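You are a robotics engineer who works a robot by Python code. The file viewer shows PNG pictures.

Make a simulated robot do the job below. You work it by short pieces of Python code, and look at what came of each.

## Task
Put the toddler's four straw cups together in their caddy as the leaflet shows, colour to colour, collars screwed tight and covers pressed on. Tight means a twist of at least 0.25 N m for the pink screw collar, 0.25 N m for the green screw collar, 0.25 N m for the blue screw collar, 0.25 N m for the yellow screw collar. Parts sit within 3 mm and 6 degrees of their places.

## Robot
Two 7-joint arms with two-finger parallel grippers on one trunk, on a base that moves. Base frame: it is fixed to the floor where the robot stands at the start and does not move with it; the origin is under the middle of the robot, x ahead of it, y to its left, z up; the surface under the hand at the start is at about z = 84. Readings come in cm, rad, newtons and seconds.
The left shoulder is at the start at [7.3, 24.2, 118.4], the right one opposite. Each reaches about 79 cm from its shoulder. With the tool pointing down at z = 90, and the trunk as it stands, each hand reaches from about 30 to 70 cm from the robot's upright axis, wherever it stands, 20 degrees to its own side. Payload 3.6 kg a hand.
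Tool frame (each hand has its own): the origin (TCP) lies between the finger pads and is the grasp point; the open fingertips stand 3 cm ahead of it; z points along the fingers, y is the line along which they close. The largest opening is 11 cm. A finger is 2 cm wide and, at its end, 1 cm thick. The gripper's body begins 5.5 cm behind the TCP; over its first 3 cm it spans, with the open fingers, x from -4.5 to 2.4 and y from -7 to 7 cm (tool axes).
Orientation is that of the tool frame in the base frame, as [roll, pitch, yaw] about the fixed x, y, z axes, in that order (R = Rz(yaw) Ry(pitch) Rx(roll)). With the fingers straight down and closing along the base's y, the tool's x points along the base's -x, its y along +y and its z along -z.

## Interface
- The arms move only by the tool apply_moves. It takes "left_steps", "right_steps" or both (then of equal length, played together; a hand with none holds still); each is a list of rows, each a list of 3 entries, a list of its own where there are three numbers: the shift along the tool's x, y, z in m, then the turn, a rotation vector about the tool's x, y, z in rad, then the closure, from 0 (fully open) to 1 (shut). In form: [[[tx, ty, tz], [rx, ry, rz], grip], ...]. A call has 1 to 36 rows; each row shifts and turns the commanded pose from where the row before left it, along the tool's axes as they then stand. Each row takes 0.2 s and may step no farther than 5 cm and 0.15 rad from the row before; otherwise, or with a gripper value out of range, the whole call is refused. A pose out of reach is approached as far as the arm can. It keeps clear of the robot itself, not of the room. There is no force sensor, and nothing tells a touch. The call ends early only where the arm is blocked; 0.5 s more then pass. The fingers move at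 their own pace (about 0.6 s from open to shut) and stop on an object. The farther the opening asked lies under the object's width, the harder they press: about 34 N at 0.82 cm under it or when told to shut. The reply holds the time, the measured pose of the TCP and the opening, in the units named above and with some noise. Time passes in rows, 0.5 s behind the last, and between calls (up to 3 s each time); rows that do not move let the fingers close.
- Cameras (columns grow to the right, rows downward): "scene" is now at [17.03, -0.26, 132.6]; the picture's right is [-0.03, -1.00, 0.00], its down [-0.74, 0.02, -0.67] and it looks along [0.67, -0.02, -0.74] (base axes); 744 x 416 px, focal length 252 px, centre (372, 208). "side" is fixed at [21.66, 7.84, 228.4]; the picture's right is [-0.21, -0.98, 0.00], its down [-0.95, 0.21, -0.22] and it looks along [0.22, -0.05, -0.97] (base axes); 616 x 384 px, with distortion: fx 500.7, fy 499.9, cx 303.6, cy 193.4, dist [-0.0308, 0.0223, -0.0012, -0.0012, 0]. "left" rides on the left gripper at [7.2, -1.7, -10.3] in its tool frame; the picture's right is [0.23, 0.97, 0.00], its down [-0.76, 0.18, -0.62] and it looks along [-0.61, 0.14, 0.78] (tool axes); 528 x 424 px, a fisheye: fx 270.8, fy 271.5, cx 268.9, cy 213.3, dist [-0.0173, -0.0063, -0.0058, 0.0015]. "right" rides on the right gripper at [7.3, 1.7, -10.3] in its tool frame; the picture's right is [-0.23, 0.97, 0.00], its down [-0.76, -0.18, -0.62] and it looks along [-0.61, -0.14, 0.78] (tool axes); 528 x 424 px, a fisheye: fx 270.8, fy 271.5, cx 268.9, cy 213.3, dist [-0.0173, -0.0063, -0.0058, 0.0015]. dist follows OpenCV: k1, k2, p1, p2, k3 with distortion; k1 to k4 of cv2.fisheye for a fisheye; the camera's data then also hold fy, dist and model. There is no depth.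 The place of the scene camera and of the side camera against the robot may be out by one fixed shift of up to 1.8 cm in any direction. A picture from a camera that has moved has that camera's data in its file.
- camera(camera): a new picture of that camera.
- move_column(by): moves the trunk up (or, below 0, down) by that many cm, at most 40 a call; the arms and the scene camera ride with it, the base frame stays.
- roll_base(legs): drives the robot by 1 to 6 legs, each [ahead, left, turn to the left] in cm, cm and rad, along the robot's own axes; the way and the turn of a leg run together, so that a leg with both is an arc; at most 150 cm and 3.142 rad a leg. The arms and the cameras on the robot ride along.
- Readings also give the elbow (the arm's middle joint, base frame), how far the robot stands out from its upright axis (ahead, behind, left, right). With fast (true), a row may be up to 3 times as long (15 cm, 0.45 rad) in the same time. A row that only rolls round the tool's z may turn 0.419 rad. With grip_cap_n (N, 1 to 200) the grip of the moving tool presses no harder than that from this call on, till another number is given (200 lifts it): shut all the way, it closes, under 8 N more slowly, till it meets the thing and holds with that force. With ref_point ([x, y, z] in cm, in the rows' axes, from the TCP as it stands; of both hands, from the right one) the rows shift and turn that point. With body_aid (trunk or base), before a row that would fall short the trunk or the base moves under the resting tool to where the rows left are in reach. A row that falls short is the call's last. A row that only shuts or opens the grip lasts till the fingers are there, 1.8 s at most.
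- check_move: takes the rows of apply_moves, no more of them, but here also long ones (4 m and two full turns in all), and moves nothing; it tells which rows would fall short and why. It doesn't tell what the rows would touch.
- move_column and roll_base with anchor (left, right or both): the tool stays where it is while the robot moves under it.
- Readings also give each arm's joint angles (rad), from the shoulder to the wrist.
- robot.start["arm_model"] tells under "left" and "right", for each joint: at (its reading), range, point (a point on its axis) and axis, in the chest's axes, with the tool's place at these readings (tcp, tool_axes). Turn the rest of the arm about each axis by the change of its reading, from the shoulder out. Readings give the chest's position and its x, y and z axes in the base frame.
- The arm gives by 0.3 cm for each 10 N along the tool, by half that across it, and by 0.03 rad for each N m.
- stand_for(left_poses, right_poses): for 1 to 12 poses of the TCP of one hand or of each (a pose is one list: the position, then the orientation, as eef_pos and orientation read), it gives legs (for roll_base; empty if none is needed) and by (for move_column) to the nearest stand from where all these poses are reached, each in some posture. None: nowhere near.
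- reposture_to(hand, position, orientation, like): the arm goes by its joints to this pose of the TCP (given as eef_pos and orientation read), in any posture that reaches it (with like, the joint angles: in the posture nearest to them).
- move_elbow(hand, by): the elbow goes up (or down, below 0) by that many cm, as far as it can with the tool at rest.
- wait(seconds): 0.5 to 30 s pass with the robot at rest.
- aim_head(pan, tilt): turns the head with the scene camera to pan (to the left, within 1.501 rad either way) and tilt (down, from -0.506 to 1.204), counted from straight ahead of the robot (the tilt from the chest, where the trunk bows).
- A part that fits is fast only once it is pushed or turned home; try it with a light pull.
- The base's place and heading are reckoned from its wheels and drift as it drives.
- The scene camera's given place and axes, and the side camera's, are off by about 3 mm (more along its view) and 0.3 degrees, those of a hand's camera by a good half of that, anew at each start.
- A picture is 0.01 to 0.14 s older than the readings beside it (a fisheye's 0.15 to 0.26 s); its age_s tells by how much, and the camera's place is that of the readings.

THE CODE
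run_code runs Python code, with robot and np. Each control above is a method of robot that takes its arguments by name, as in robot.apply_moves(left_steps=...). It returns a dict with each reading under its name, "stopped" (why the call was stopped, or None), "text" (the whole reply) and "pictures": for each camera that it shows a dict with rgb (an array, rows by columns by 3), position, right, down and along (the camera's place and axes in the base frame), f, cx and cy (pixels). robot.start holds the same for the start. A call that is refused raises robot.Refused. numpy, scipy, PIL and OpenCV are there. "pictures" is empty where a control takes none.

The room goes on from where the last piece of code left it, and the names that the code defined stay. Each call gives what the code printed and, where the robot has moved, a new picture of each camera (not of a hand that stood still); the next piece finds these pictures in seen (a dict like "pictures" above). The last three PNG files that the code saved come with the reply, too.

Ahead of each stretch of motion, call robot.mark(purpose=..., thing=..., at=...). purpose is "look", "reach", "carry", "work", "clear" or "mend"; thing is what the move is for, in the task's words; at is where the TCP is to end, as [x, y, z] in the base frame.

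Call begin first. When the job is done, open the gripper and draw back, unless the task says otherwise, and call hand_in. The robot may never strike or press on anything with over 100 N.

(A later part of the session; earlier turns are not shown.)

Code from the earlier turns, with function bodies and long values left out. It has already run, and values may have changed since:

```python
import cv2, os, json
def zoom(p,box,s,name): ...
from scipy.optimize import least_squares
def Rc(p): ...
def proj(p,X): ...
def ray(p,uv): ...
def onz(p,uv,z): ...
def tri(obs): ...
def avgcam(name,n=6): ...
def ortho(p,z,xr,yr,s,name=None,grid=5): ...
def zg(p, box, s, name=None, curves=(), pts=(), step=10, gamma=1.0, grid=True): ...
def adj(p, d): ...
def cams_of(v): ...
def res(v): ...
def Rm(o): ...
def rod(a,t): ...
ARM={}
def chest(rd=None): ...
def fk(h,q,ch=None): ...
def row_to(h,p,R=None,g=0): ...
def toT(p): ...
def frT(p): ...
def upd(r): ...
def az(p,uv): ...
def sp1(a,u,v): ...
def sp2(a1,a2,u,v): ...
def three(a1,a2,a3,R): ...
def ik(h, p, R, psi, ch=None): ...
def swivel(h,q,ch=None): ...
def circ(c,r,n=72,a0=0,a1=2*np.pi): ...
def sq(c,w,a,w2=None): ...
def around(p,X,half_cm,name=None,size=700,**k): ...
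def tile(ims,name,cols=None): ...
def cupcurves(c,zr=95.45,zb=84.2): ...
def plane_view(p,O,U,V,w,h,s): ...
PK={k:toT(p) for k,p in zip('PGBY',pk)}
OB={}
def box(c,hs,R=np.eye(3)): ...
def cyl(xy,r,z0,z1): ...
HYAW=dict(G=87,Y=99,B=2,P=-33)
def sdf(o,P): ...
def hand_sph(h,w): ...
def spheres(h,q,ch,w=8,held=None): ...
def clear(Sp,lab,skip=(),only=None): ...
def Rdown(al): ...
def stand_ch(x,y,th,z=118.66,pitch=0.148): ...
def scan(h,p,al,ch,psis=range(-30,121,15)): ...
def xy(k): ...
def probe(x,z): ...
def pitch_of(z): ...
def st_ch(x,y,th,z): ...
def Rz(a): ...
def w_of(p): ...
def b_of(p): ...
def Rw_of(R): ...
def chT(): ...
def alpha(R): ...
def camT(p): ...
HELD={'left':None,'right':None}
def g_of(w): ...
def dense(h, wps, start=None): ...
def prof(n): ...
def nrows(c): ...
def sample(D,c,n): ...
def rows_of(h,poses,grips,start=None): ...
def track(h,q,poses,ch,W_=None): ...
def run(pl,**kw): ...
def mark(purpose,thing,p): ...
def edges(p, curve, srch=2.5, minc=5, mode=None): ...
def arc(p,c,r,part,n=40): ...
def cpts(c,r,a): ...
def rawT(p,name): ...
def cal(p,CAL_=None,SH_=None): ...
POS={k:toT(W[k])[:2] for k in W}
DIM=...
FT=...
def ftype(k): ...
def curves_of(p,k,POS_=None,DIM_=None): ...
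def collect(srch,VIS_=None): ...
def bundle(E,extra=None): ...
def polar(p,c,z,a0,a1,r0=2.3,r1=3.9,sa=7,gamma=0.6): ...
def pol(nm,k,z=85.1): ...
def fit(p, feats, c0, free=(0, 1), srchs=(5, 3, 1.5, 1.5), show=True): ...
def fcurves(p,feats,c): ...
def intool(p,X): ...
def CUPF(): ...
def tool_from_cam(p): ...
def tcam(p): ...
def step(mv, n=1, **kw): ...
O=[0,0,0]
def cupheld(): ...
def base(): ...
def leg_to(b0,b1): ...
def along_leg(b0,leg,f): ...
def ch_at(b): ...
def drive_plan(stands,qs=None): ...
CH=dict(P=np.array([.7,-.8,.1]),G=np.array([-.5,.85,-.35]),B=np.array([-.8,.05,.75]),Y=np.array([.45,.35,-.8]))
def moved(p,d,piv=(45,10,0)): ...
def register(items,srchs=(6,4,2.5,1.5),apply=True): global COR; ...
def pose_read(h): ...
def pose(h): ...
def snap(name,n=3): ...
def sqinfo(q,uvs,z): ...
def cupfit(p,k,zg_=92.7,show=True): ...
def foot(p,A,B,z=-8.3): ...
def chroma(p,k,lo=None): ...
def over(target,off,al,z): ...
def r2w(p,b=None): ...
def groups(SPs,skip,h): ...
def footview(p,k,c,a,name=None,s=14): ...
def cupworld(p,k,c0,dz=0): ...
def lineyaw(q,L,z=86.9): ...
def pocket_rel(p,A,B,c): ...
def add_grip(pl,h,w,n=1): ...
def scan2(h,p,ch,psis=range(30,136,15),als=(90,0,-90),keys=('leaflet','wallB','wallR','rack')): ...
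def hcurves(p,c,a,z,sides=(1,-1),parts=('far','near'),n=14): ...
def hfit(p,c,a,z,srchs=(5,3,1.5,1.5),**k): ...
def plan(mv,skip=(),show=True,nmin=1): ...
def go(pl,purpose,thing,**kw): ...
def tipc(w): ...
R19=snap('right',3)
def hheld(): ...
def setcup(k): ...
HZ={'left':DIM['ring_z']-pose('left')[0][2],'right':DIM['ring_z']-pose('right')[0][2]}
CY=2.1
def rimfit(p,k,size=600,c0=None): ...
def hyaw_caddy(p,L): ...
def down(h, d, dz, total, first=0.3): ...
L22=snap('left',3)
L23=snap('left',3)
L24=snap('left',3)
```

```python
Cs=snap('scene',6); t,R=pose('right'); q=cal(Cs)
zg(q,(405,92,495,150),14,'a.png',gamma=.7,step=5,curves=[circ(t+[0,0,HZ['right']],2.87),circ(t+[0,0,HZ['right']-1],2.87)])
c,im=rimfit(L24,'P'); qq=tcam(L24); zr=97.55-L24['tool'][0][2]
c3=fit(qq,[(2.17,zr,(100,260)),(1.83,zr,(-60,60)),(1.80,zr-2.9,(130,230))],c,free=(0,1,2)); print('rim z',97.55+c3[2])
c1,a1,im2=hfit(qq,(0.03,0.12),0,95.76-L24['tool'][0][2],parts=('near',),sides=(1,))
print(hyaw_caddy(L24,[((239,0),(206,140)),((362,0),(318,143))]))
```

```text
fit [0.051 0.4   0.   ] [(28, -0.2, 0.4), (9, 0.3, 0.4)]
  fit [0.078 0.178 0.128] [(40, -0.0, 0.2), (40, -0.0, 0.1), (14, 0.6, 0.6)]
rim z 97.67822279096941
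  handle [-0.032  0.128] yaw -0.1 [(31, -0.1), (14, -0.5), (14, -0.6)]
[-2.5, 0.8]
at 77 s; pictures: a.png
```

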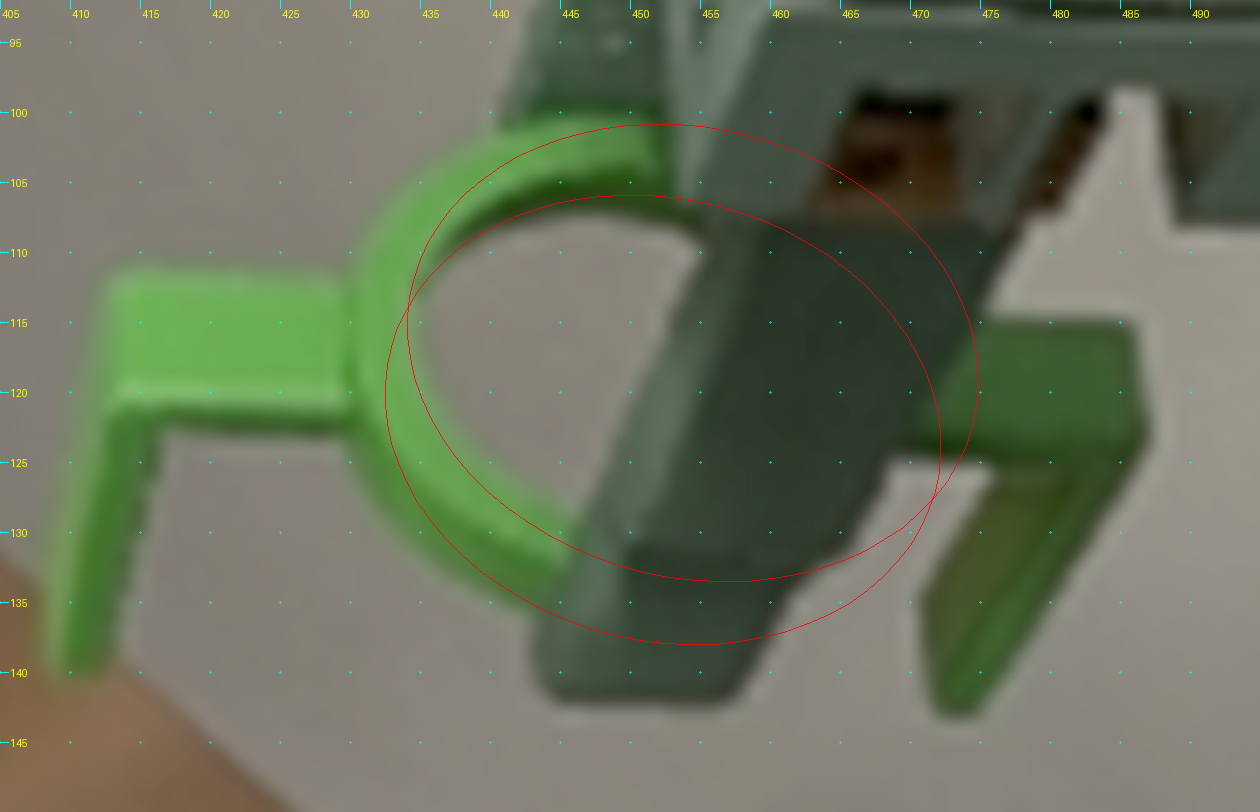

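```python
HELD['left']=None
def sethandle(k): OB['h'+k]=box([PK[k][0],PK[k][1],93.35],[0.9,5.5,2.4],Rz(np.radians(2.1))); OB['cup'+k]=cyl(PK[k],2.9,86,95.75)
sethandle('P')
p0=pose('left')[0]; pk_=r2w([33,13,117])
pl=plan({'left':dict(w=[([p0[0],p0[1],104],None,2,.8),([p0[0]-3,p0[1]-1,118],None,9),(pk_,-90)])})
r=go(pl,'clear','pink handle ring')
legs=drive_plan([(2.8,17,33)])
```

```text
left 16 rows (halves): upper:  | hand: wallB 5.5@3 | finger: cupP 0.6@1, neckP 1.3@1, hP 2.6@1
   q end [ 1.58  0.69 -1.31  2.27 -2.24  2.21 -0.07] margin j4 0.22 sw [76, 85, 96, 96, 97, 98, 98] miss 0.00
  arm to arm 8.6 | check: every row is in reach
left at [ 36.447   5.615 116.695] al -89.9 err [-0.056 -0.052 -0.305] [ 0.12 -0.    0.09] w 7.57 q [1.648, 0.696, -1.388, 2.269, -2.164, 2.119, -0.01] sw 95
left (7.02, 'leaflet', 'finger') at [ 2.842 16.833] -24 | end (21.99, 'leaflet', 'finger') [ 23.35   45.788 116.718] -17
right (4.0, 'leaflet', 'held') at [ 2.811 16.988] 28 | end (4.19, 'leaflet', 'held') [ 39.349  25.313 114.04 ] 118
most forward 2.8 [[-0.039  0.225  1.27 ]]
at 81 s; pictures: scene, left, side
```

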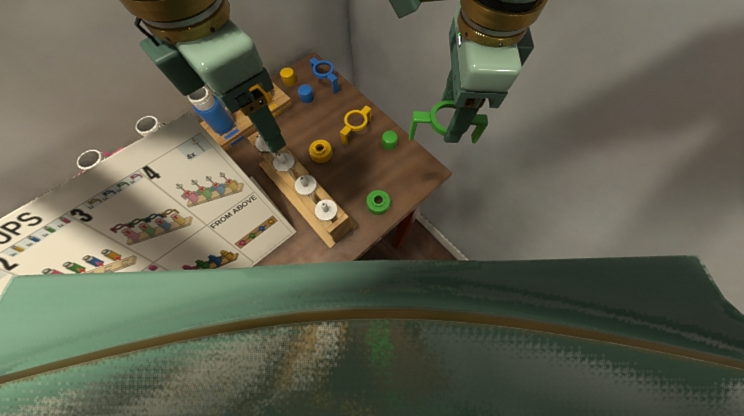

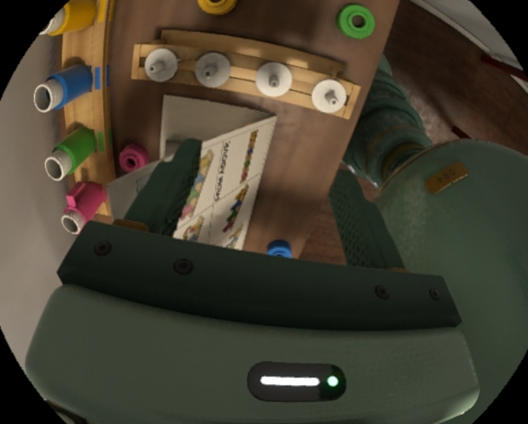

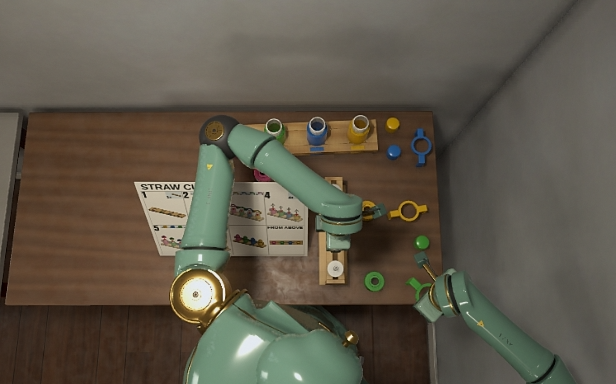

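```python
L25=snap('left',4); zg(L25,(20,60,130,240),5,'b.png',gamma=.7,grid=False)
mark('carry','green handle ring',[39.3,25.3,114])
r=upd(robot.roll_base(legs=legs)); print(r['stopped'],base(),np.degrees(base()[2]))
R20=snap('right'); L26=snap('left')
```

```text
None [ 2.625 16.989  0.594] 34.02309564980972
at 85 s; pictures: scene, right, left, side, b.png
```

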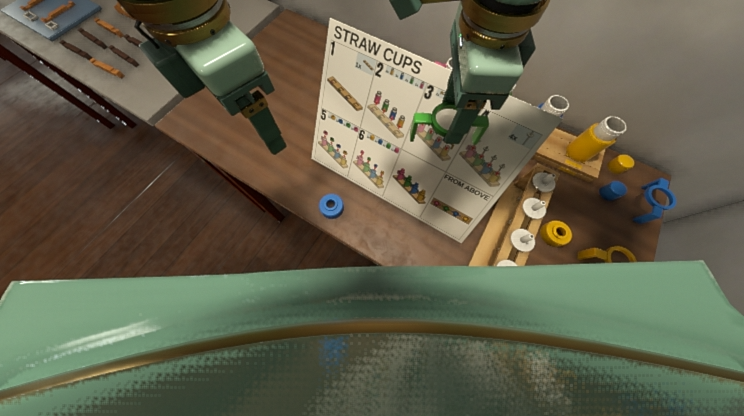

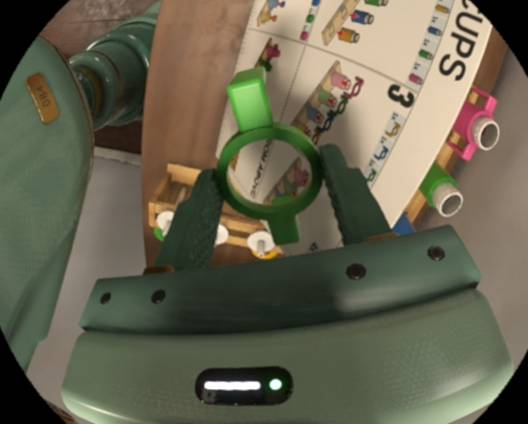

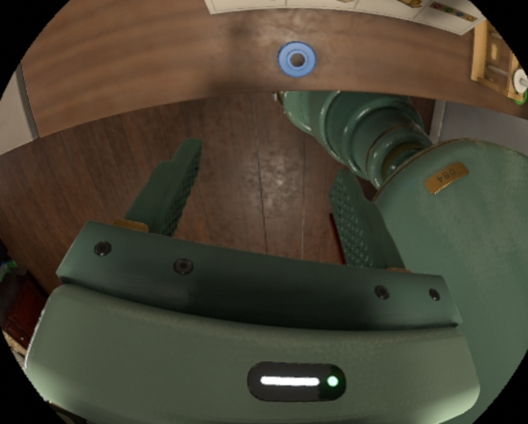

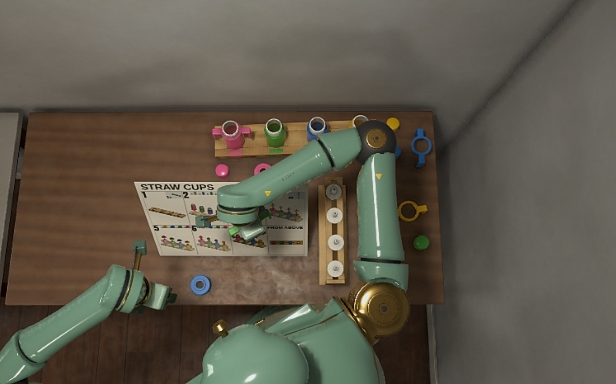

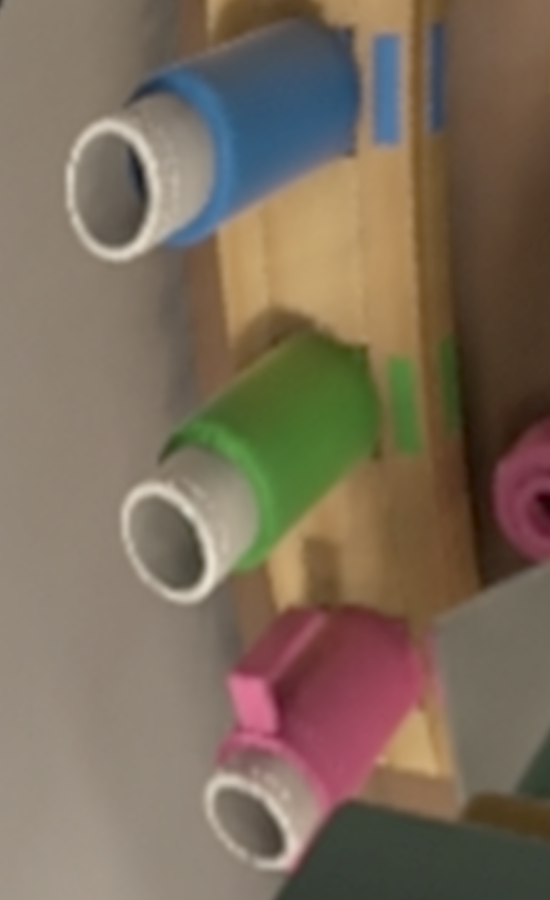

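```python
PK.update(P=np.array([67.8,32.55,86.9]),G=np.array([68.24,20.58,86.9]),B=np.array([68.69,8.6,86.9]),Y=np.array([69.13,-3.4,86.9]))
DIM['top_z']=97.6; FT['top']=[('rim_r','top_z','far'),('rin_r','top_z','near')]
for k in 'PGBY': POS['top'+k]=PK[k][:2].copy(); setcup(k)
sethandle('P')
d=register([(R20,'topP topG d3'),(L26,'colB')],srchs=(8,5,3,2,1.5))
ims=[]
for p,k in[(R20,'topP'),(R20,'topG'),(R20,'d3'),(L26,'colB')]:
    q=moved(cal(p),d); cs=curves_of(q,k); ims.append(around(q,cs[0].mean(0)*[0,0,1]+np.r_[POS[k],0],4.5,size=300,curves=cs,gamma=0.7,grid=False))
tile(ims,'b.png',4)
c1,a1,im=hfit(tcam(R19),(0,0),0,HZ['right'])
al=90+CY-a1; tp=over(PK['G'],c1,al,100.9)
pl=plan({'right':dict(w=[([41,24.5,121],112,5),([tp[0]-1,tp[1],121],al,10),([tp[0],tp[1],106],al,2),(tp,al,0,.5)])})
```

```text
drift [ 0.236 -0.637] deg -0.07 [('topP', 0.3), ('topP', 0.6), ('topG', 0.3), ('topG', 0.0), ('d3', 0.6), ('colB', 0.1), ('colB', 0.3)]
COR [ 0.254 -0.616  0.008]
  handle [ 0.047 -0.07 ] yaw -0.2 [(31, 0.2), (40, -0.0), (14, 0.0), (10, 0.3), (9, -0.9), (11, 0.6)]
  right 15 rows (halves): upper:  | hand: wallB 4.9@25 | finger: neckG 0.9@30, cupG 3.3@30, leaflet 5.9@1 | held: neckG 0.6@30, hP 0.9@29, cupG 1.5@30
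   q end [ 1.51  0.67 -1.72  1.1  -2.02  1.58 -1.06] margin j4 0.35 sw [85, 85, 84, 82, 81, 81] miss 0.00
  arm to arm 8.4 | check: every row is in reach
at 85 s; pictures: scene, side, b.png
```

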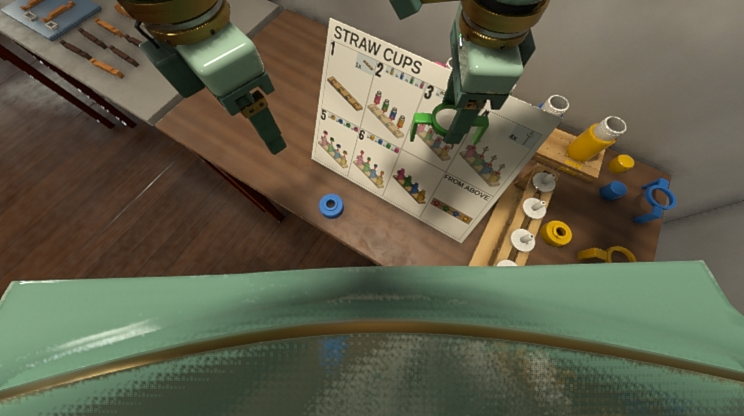

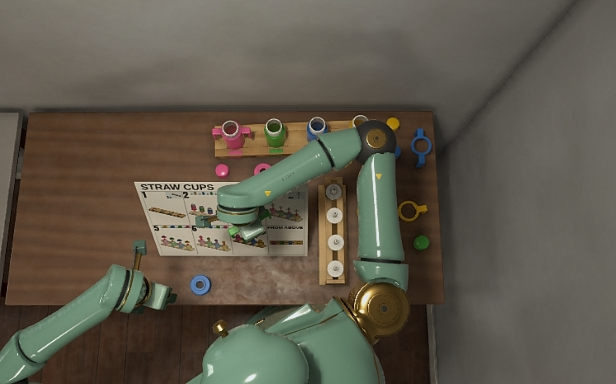

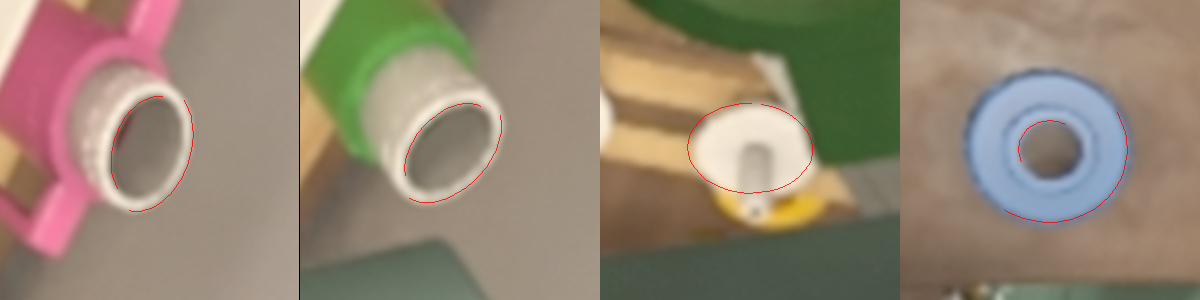

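```python
r=go(pl,'carry','green handle ring')
def caddy_dir(p):
    # direction of the caddy's long edges in the level tool axes
    t,R=p['tool']; q=tcam(p); z=86.9-t[2]; al=np.radians(alpha(R)); x=np.array([0,0,np.radians(CY)+np.pi/2-al]); x[2]=(x[2]+np.pi/2)%np.pi-np.pi/2
    def L(x,s): u=np.linspace(-1.5,8.5,40)*1.0; return np.c_[u,np.full(40,x[0]+s*(4.72+x[1])),np.zeros(40)]@Rz(x[2]).T+[0,0,z]
    for sr in(7,3,1.5):
        E=[(s,)+edges(q,L(x,s),sr) for s in(1,-1)]
        f=lambda y: np.concatenate([((proj(q,L(y,s)[i])-e)*n).sum(1) for s,e,n,g,i in E])
        x=least_squares(f,x,loss='cauchy',f_scale=.6).x
    print('  caddy in tool: side %.2f halfwidth %.2f dir %.1f  res %.1f'%(x[0],4.72+x[1],np.degrees(x[2]),np.median(np.abs(f(x))))); return np.degrees(x[2])
def ringlook(h,k,c1):
    p=snap(h,4); c,im=rimfit(p,k); c2,a2,im2=hfit(tcam(p),c1,0,HZ[h]); tile([im,im2.resize((600,600))],'a.png'); cd=caddy_dir(p)
    print('offset',c[:2]-c2,'turn %.1f'%(cd-a2)); return p,c[:2]-c2,cd-a2
R21,d,da=ringlook('right','G',c1)
```

```text
right at [ 68.216  20.563 100.849] al 92.2 err [ 0.044  0.032 -0.051] [ 0.2   0.09 -0.1 ] w 5.7 q [1.515, 0.67, -1.728, 1.098, -2.011, 1.576, -1.061] sw 81
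  fit [0.06  0.066 0.   ] [(15, -0.1, 0.6), (12, 0.4, 0.7)]
  handle [ 0.053 -0.07 ] yaw 0.2 [(30, -0.2), (38, -0.1), (12, -0.4), (10, -0.9), (11, -0.2), (6, -0.0)]
  caddy in tool: side -0.17 halfwidth 4.73 dir 0.6  res 0.1
offset [0.006 0.136] turn 0.4
at 88 s; pictures: scene, right, side, a.png
```

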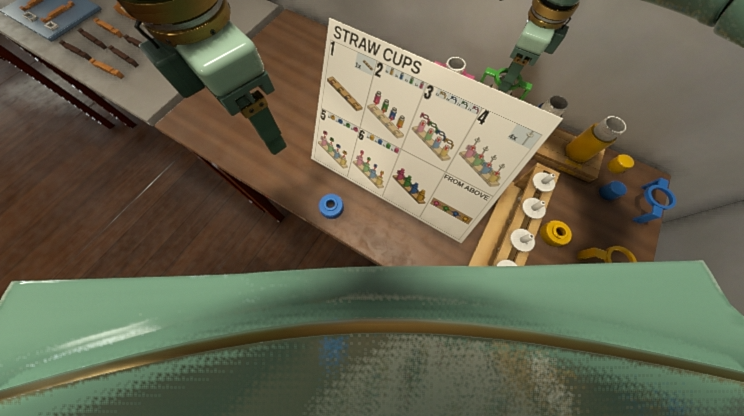

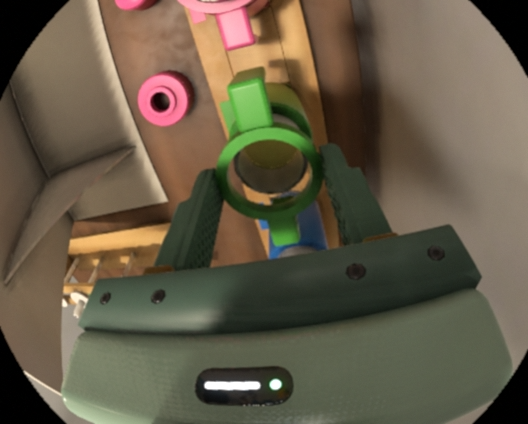

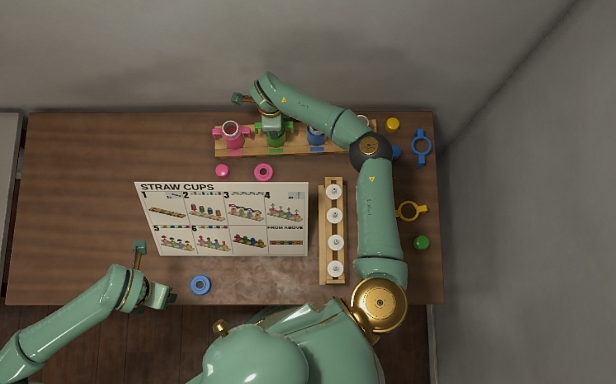

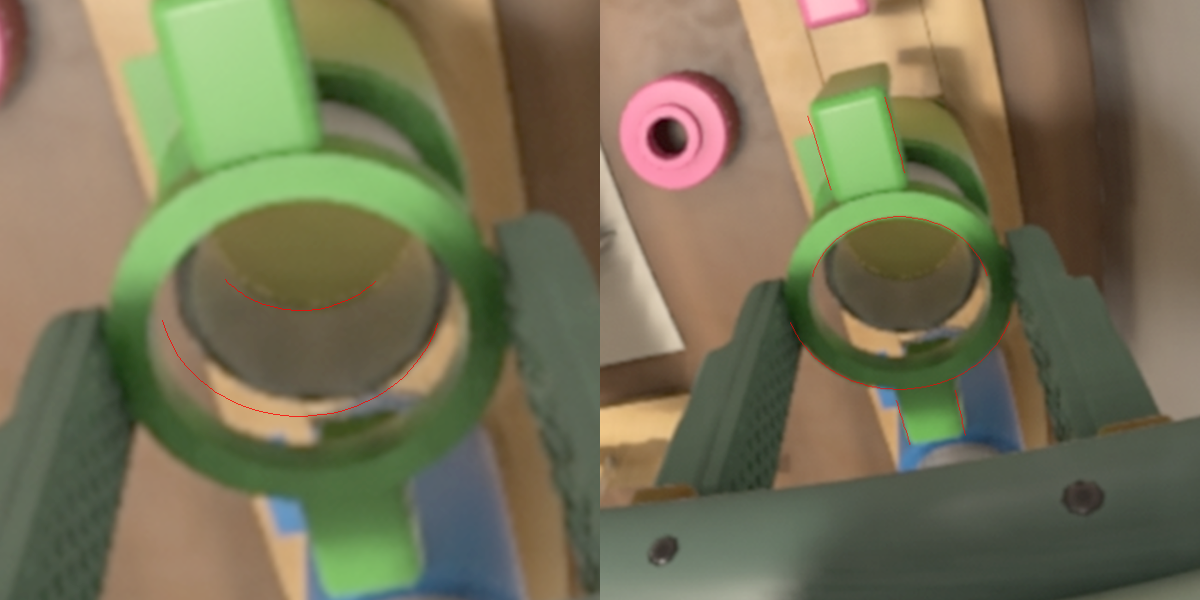

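```python
def coarse(p,feats,c0,rng=0.8,st=0.05):
    if 'fl' not in p: p['fl']=cv2.GaussianBlur(p['rgb'].astype(np.float32),(0,0),0.6)
    c0=np.array(list(c0)+[0.]*(3-len(c0)),float); g=np.arange(-rng,rng+1e-6,st); D=np.stack(list(np.meshgrid(g,g,indexing='ij'))+[np.zeros((len(g),len(g)))],-1).reshape(-1,1,3); sc=0
    for ft in feats:
        r,z,part=ft[:3]; cc=c0+[0,0,z]; X=cpts(cc,r,arc(p,cc,r,part)); uv=proj(p,X); t=np.gradient(uv,axis=0); t/=np.linalg.norm(t,axis=1,keepdims=True); n=np.c_[t[:,1],-t[:,0]]
        U=proj(p,X[None]+D).astype(np.float32); smp=lambda V: cv2.remap(p['fl'],V[...,0].astype(np.float32),V[...,1].astype(np.float32),cv2.INTER_LINEAR)
        d=smp(U+n)-smp(U-n); m=np.linalg.norm(d,axis=-1) if len(ft)<4 else np.clip(d@np.asarray(ft[3],float),0,None); sc=sc+np.sqrt(m).mean(1)
    return c0+D[np.argmax(sc),0]
def rimfit(p,k,size=600,c0=None):
    t,R=p['tool']; qq=tcam(p); zr=97.6-t[2]; cc=(PK[k]-t)@Rz(np.radians(alpha(R))) if c0 is None else c0
    F=[(2.17,zr,(100,260)),(1.80,zr-2.95,(130,230))]
    c=fit(qq,F,coarse(qq,F,cc[:2]),srchs=(2,1.5,1.5)); return c,around(qq,c+[0,0,zr],4,size=size,curves=fcurves(qq,F,c),gamma=.6,grid=False)
R21,d,da=ringlook('right','G',c1)
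```

```text
fit [ 0.333 -0.215  0.   ] [(38, -0.1, 0.3), (3, 0.5, 0.5)]
  handle [ 0.053 -0.073] yaw -0.0 [(29, -0.2), (38, -0.1), (14, -0.2), (12, -0.9), (11, -0.3), (7, -0.1)]
  caddy in tool: side -0.17 halfwidth 4.73 dir 0.6  res 0.1
offset [ 0.279 -0.142] turn 0.6
at 88 s; pictures: a.png
```

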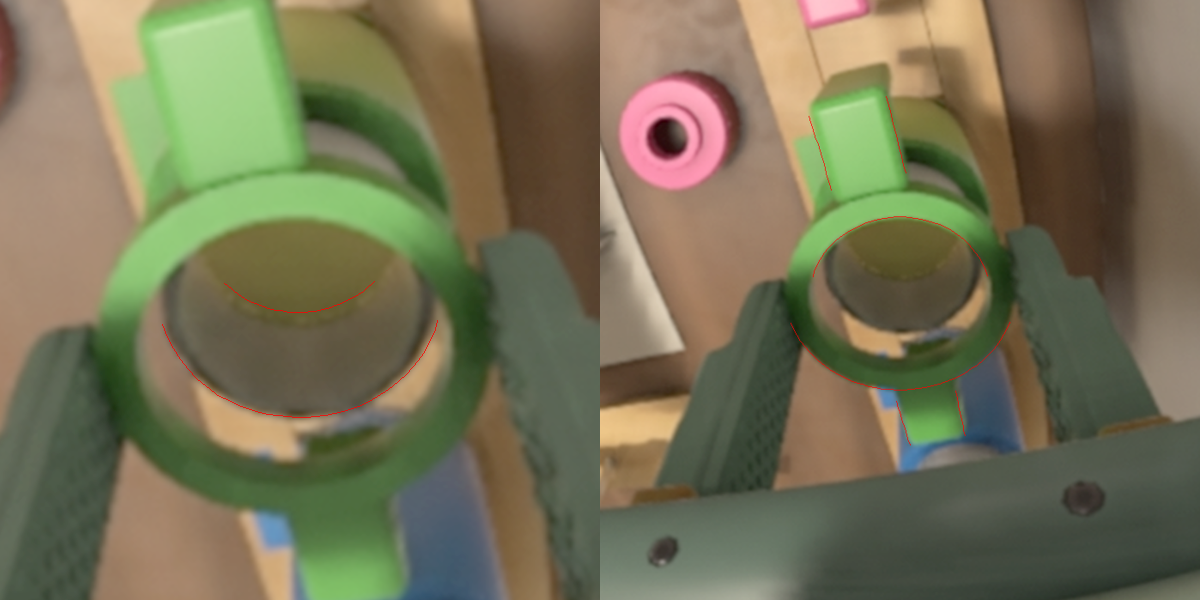

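```python
def rimfit(p,k,size=600,c0=None):
    t,R=p['tool']; qq=tcam(p); zr=97.6-t[2]; cc=(PK[k]-t)@Rz(np.radians(alpha(R))) if c0 is None else c0
    F=[(2.15,zr,(100,260)),(1.80,zr-2.7,(130,230))]
    c=fit(qq,F,coarse(qq,F,cc[:2]),srchs=(2,1.5,1.5)); return c,around(qq,c+[0,0,zr],4,size=size,curves=fcurves(qq,F,c),gamma=.6,grid=False)
def seat_ring(h,k,d,da,name):
    z0=pose(h)[0][2]; zs=95.76-HZ[h]; mark('carry',name,[PK[k][0],PK[k][1],zs])
    step({h:[([d[0],-d[1],.2],[0,0,-np.radians(da)],None)]+[([0,0,x],O,None) for x in(.3,.5,.4)]})
    z1=pose(h)[0][2]
    if z1>z0-1.4+.3: print('CAUGHT'); return False
    rest=z0-1.4-zs+.1; step({h:[([0,0,rest*x],O,None) for x in(.3,.35,.23,.12)]}); return True
ok=seat_ring('right','G',(.26,-.14),.6,'green handle ring')
R22=snap('right',3); zg(tcam(R22),(190,50,350,260),3,'a.png',gamma=.7)
```

```text
right at [68.26  20.826 99.568] al 92.8 moved [ 0.044  0.263 -1.281] tilt [0.19 0.11] w 5.7 q [1.487, 0.648, -1.724, 1.061, -2.007, 1.548, -1.07]
right at [68.301 20.851 97.664] al 92.6 moved [ 0.041  0.025 -1.904] tilt [0.16 0.1 ] w 5.7 q [1.45, 0.632, -1.719, 1.026, -2.004, 1.513, -1.07]
at 90 s; pictures: scene, right, side, a.png
```

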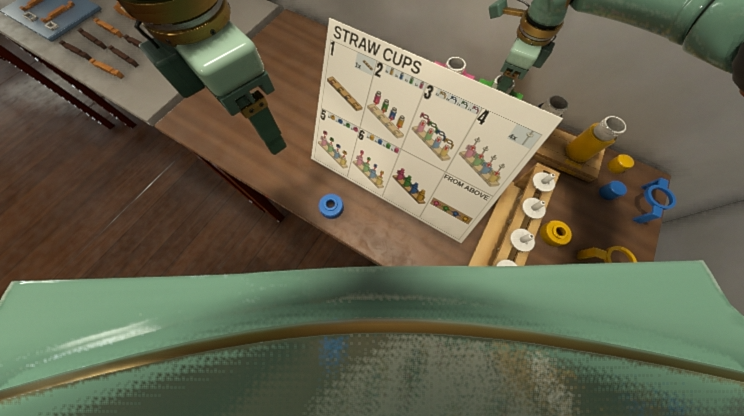

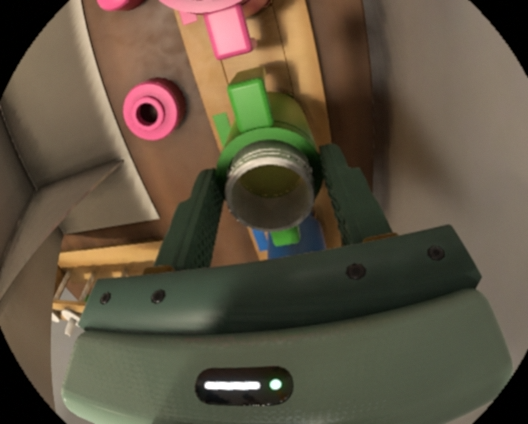

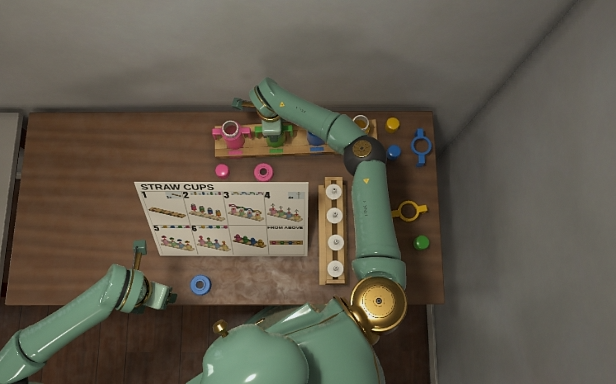

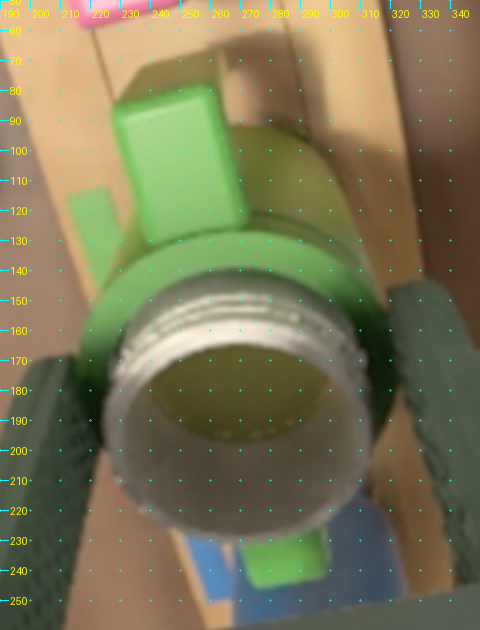

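```python
mark('clear','green handle ring',list(POS['hY'])+[98])
r=step({'right':[(O,O,7.8)]}); HELD['right']=None; sethandle('G')
R23=snap('right',3); t,R=R23['tool']; c,im=rimfit(R23,'G'); print('cup G at',t+Rz(np.radians(alpha(R)))@c)
p0=pose('right')[0]
pl=plan({'right':dict(w=[([p0[0],p0[1],105],None,3,.8),([58,-4,106],96,8),(list(POS['hY'])+[98],HYAW['Y'])])})
def after(pl,h,poses,w=7.8):
    qs=track(h,pl[h]['qs'][-1],poses,chT()); rg=ARM[h]['rg']; Q=np.array(qs); mg=np.minimum(Q-rg[:,0],rg[:,1]-Q).min(0)
    print('  then',qs[-1].round(2),'margin j%d %.2f'%(mg.argmin()+1,mg.min()),'sw %.0f'%np.degrees(swivel(h,qs[-1],chT())),groups([spheres(h,q,chT(),w) for q in qs],(),h))
after(pl,'right',[(np.r_[POS['hY'],z],Rdown(HYAW['Y'])) for z in np.linspace(98,91,6)])
```

```text
right at [68.309 20.781 97.636] al 92.8 moved [ 0.008 -0.071 -0.028] tilt [0.13 0.09] w 7.77 q [1.45, 0.634, -1.721, 1.031, -2.005, 1.511, -1.068]
  fit [-0.11 -0.08  0.  ] [(32, -0.8, 0.8), (39, 0.3, 0.3)]
cup G at [68.395 20.675 97.636]
  right 15 rows (halves): upper:  | hand: wallB 4.7@3, neckG 6.0@1 | finger: cupG 0.9@1, neckG 1.7@3, hG 2.9@1
   q end [ 1.55  2.07 -2.02  2.19 -2.23  1.32 -1.34] margin j4 0.33 sw [80, 81, 82, 82, 74, 71] miss 0.00
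  arm to arm 35.3 | check: every row is in reach
  then [ 1.63  1.94 -2.32  2.05 -2.26  1.07 -1.18] margin j3 0.24 sw 62 upper:  | hand:  | finger: hrY 1.0@6, covG 2.6@6, hY 3.0@6
at 91 s; pictures: scene, right, side
```

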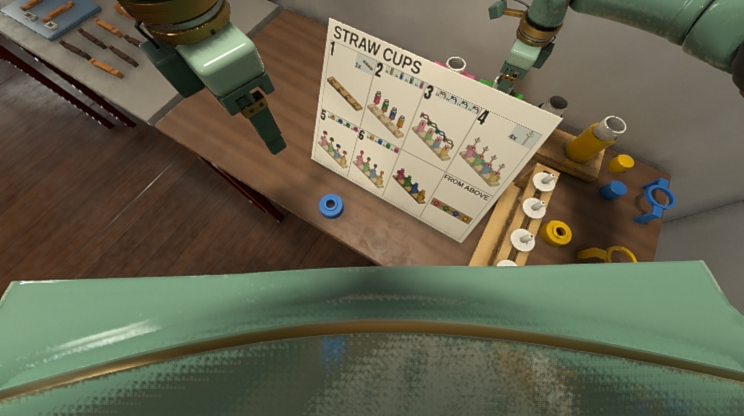

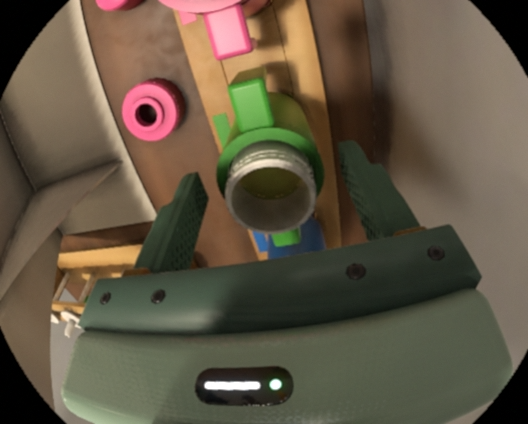

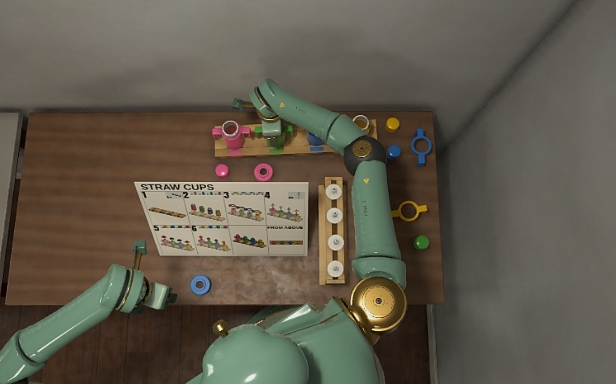

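```python
r=go(pl,'reach','yellow handle ring')
R24=snap('right',3)
def hlook(p,k):
    q=cal(p); z=DIM['ring_z']; c=coarse(q,[(DIM['ring_r'],z,'far',CH[k]),(DIM['ring_i'],z,'near',-CH[k])],POS['h'+k],rng=1.2)
    c_,a_,im=hfit(q,c,HYAW[k],z); POS['h'+k]=c_; HYAW[k]=a_; im.resize((500,500)).save('a.png'); return c_,a_
c_,a_=hlook(R24,'Y')
```

```text
right at [ 45.607 -17.245  98.187] al 98.9 err [-0.028  0.025  0.187] [-0.03 -0.22  0.03] w 7.77 q [1.518, 2.079, -1.99, 2.196, -2.218, 1.316, -1.342] sw 71
  handle [ 46.305 -17.262] yaw 100.4 [(38, -0.1), (40, -0.0), (14, 0.1), (14, 0.2), (14, 0.3), (12, 0.9)]
at 94 s; pictures: scene, right, side, a.png
```

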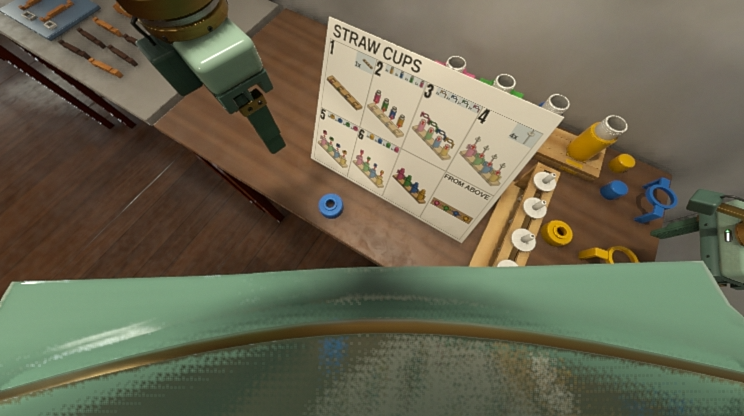

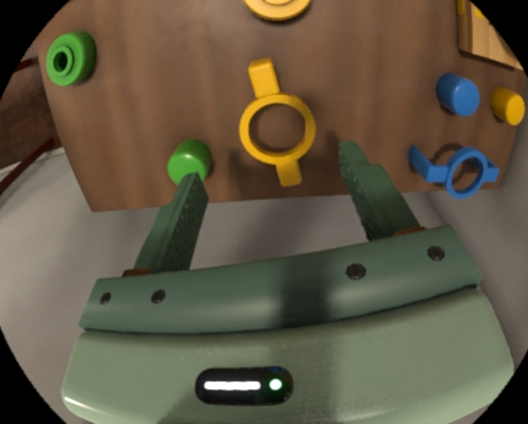

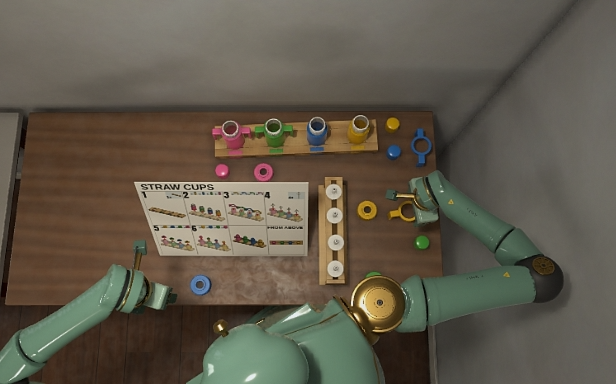

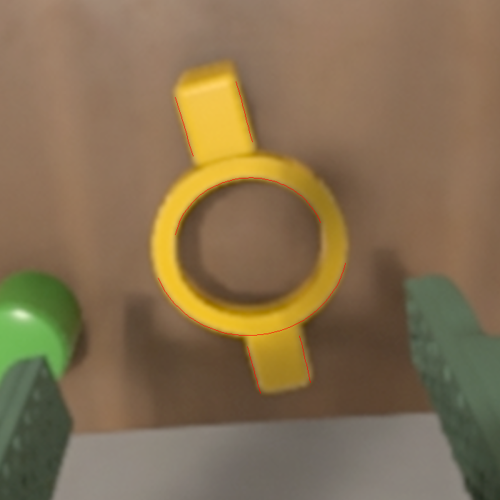

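```python
POS['hY']=np.array([45.62,-17.28]); HYAW['Y']=98.9
d=register([(R24,'hY colG covG colY'),(R23,'topG')],srchs=(10,6,3,2,1.5))
R24=moved(R24,d); c_,a_=hlook(R24,'Y')
for k in('hY','hrY'): del OB[k]
def pick_ring(h,k,name,al=None):
    c_=POS['h'+k]; a_=HYAW[k] if al is None else al
    pl=plan({h:dict(w=[(list(c_)+[94.5],a_,1.5,.7),(list(c_)+[91.05],a_,0,.5)])}); go(pl,'reach',name)
    p=snap(h,3); z=DIM['ring_z']-pose(h)[0][2]; c1,a1,im=hfit(tcam(p),(0,0),0,z); dy=c1[1]-Y0[h]
    assert abs(dy)<.5 and abs(c1[0])<.4
    step({h:[([0,-dy if abs(dy)>.1 else 0,0],O,6.6),(O,O,0)]}); HZ[h]=DIM['ring_z']-pose(h)[0][2]; HELD[h]=hheld()
    p=snap(h,3); c1,a1,im=hfit(tcam(p),(c1[0],Y0[h]),a1,HZ[h]); im.resize((500,500)).save('a.png'); return c1,a1
Y0={'left':0.11,'right':-0.07}
c1,a1=pick_ring('right','Y','yellow handle ring')
al=90+CY-a1; tp=over(PK['Y'],c1,al,100.9); p0=pose('right')[0]
pl=plan({'right':dict(w=[([p0[0],p0[1],102],None,7),([tp[0]-1,tp[1],108],al,4),([tp[0],tp[1],105],al,1),(tp,al,0,.5)])})
```

```text
drift [-0.346  0.031] deg -0.72 [('hY', 0.4), ('hY', 0.3), ('colG', 0.2), ('colG', 0.2), ('covG', 0.5), ('topG', 0.5), ('topG', 0.8)]
COR [-0.222 -0.023 -0.004]
  handle [ 45.616 -17.246] yaw 99.7 [(38, -0.1), (40, -0.0), (14, 0.1), (14, 0.2), (14, 0.3), (12, 0.9)]
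  right 5 rows (halves): upper:  | hand:  | finger: covG 2.7@10, table 3.8@10
   q end [ 1.59  1.92 -2.28  2.03 -2.23  1.06 -1.21] margin j3 0.29 sw [69, 67, 64, 62, 61, 61] miss 0.00
  arm to arm 35.5 | check: every row is in reach
right at [ 45.644 -17.389  90.867] al 99.6 err [ 0.028 -0.143 -0.183] [-0.15 -0.01 -0.09] w 7.77 q [1.51, 1.88, -2.244, 2.019, -2.213, 1.0, -1.162] sw 58
  handle [ 0.067 -0.068] yaw 0.1 [(31, -0.4), (40, -0.3), (14, 0.0), (14, 0.4), (13, -0.3), (3, 0.3)]
right at [ 45.617 -17.33   90.857] al 99.5 moved [-0.027  0.059 -0.01 ] tilt [-0.11  0.06] w 5.68 q [1.508, 1.878, -2.243, 2.021, -2.211, 1.0, -1.162]
  handle [-0.001 -0.089] yaw 0.2 [(32, -0.4), (40, -0.3), (14, 0.1), (14, 0.2), (13, -0.2), (3, 0.1)]
  right 14 rows (halves): upper:  | hand: wallB 4.0@23 | finger: neckY 0.9@28, cupY 3.3@28, covG 3.7@1 | held: table 0.5@1, neckY 0.6@28, cupY 1.5@28
   q end [ 1.41  1.23 -1.62  1.33 -2.04  1.55 -1.39] margin j4 0.34 sw [59, 67, 76, 81, 85, 83, 80, 80] miss 0.00
  arm to arm 35.6 | check: every row is in reach
at 97 s; pictures: scene, right, side, a.png
```

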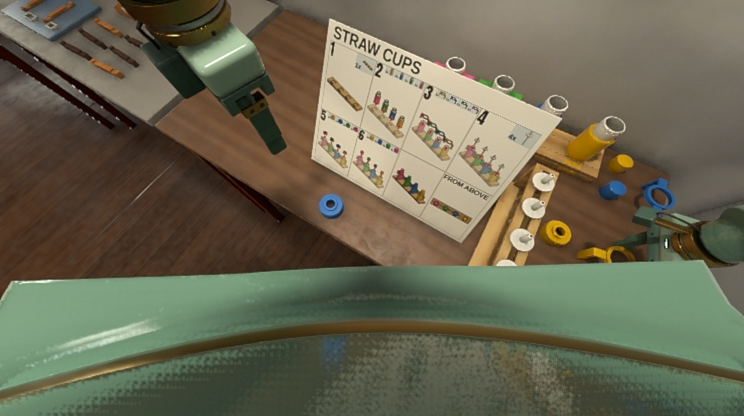

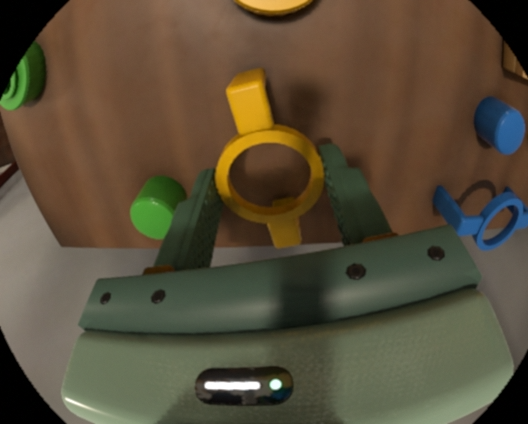

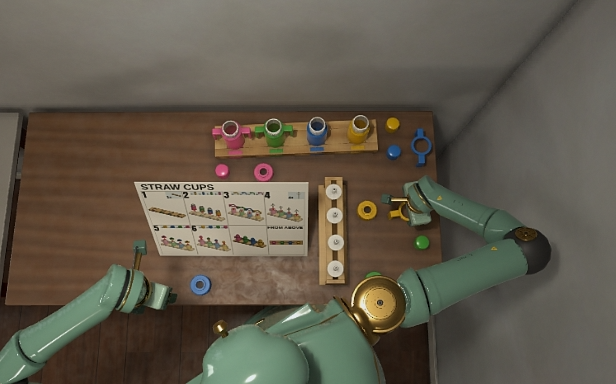

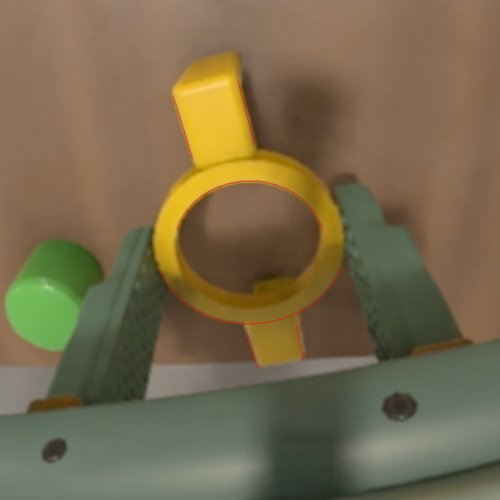

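```python
r=go(pl,'carry','yellow handle ring')
R25,d,da=ringlook('right','Y',c1)
```

```text
right at [ 69.155  -3.194 100.9  ] al 92.2 err [0.114 0.208 0.   ] [0.12 0.05 0.26] w 5.68 q [1.398, 1.229, -1.593, 1.332, -2.049, 1.566, -1.395] sw 81
  fit [-0.121  0.032  0.   ] [(34, -0.1, 0.4), (27, -0.0, 0.2)]
  handle [ 0.003 -0.095] yaw 0.1 [(25, -0.7), (38, -0.3), (14, -0.2), (4, -0.5), (11, -0.1), (3, 0.1)]
  caddy in tool: side 0.09 halfwidth 4.72 dir -0.2  res 0.1
offset [-0.124  0.128] turn -0.3
at 100 s; pictures: scene, right, side, a.png
```

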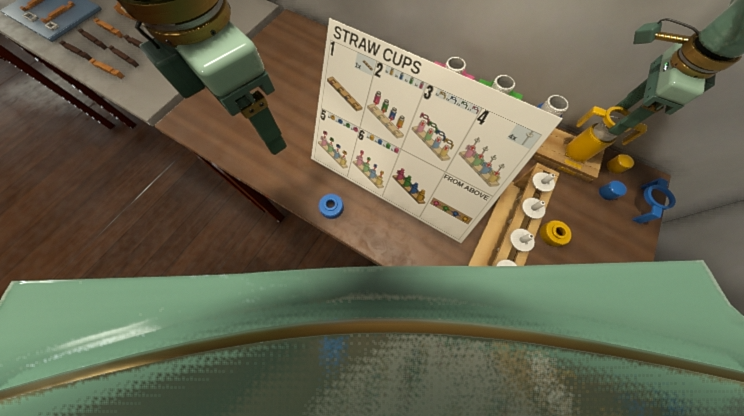

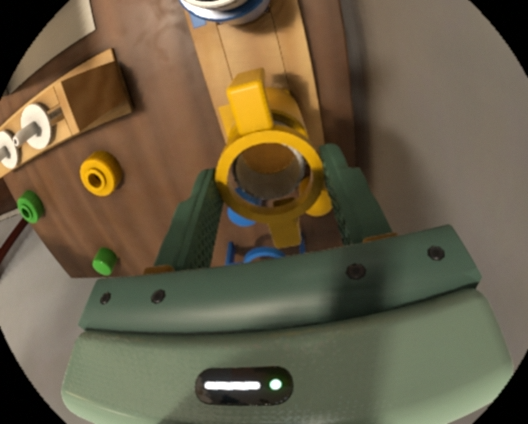

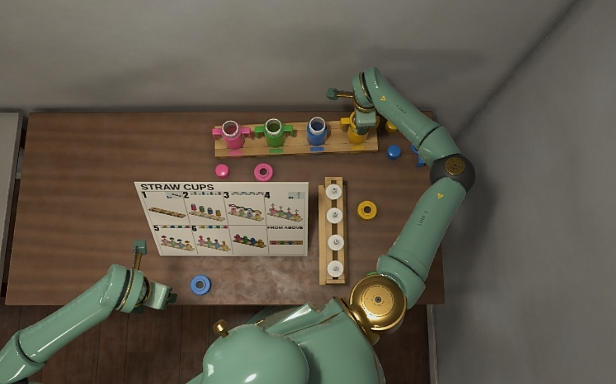

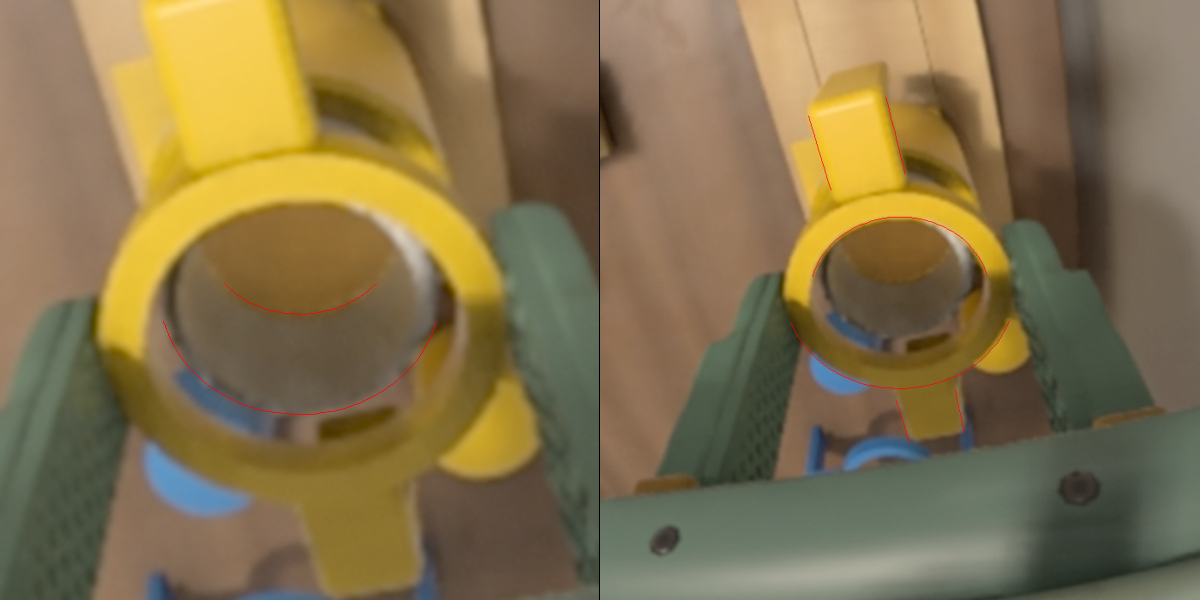

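```python
ok=seat_ring('right','Y',d,da,'yellow handle ring')
R26=snap('right',3); zg(tcam(R26),(190,50,350,260),3,'a.png',gamma=.7)
```

```text
right at [69.064 -3.317 99.537] al 91.7 moved [-0.091 -0.122 -1.363] tilt [ 0.04 -0.01] w 5.68 q [1.365, 1.223, -1.592, 1.321, -2.037, 1.525, -1.372]
right at [68.858 -3.401 97.491] al 91.6 moved [-0.206 -0.084 -2.046] tilt [-0.04 -0.02] w 5.68 q [1.316, 1.201, -1.59, 1.288, -2.018, 1.466, -1.36]
at 102 s; pictures: scene, right, side, a.png
```

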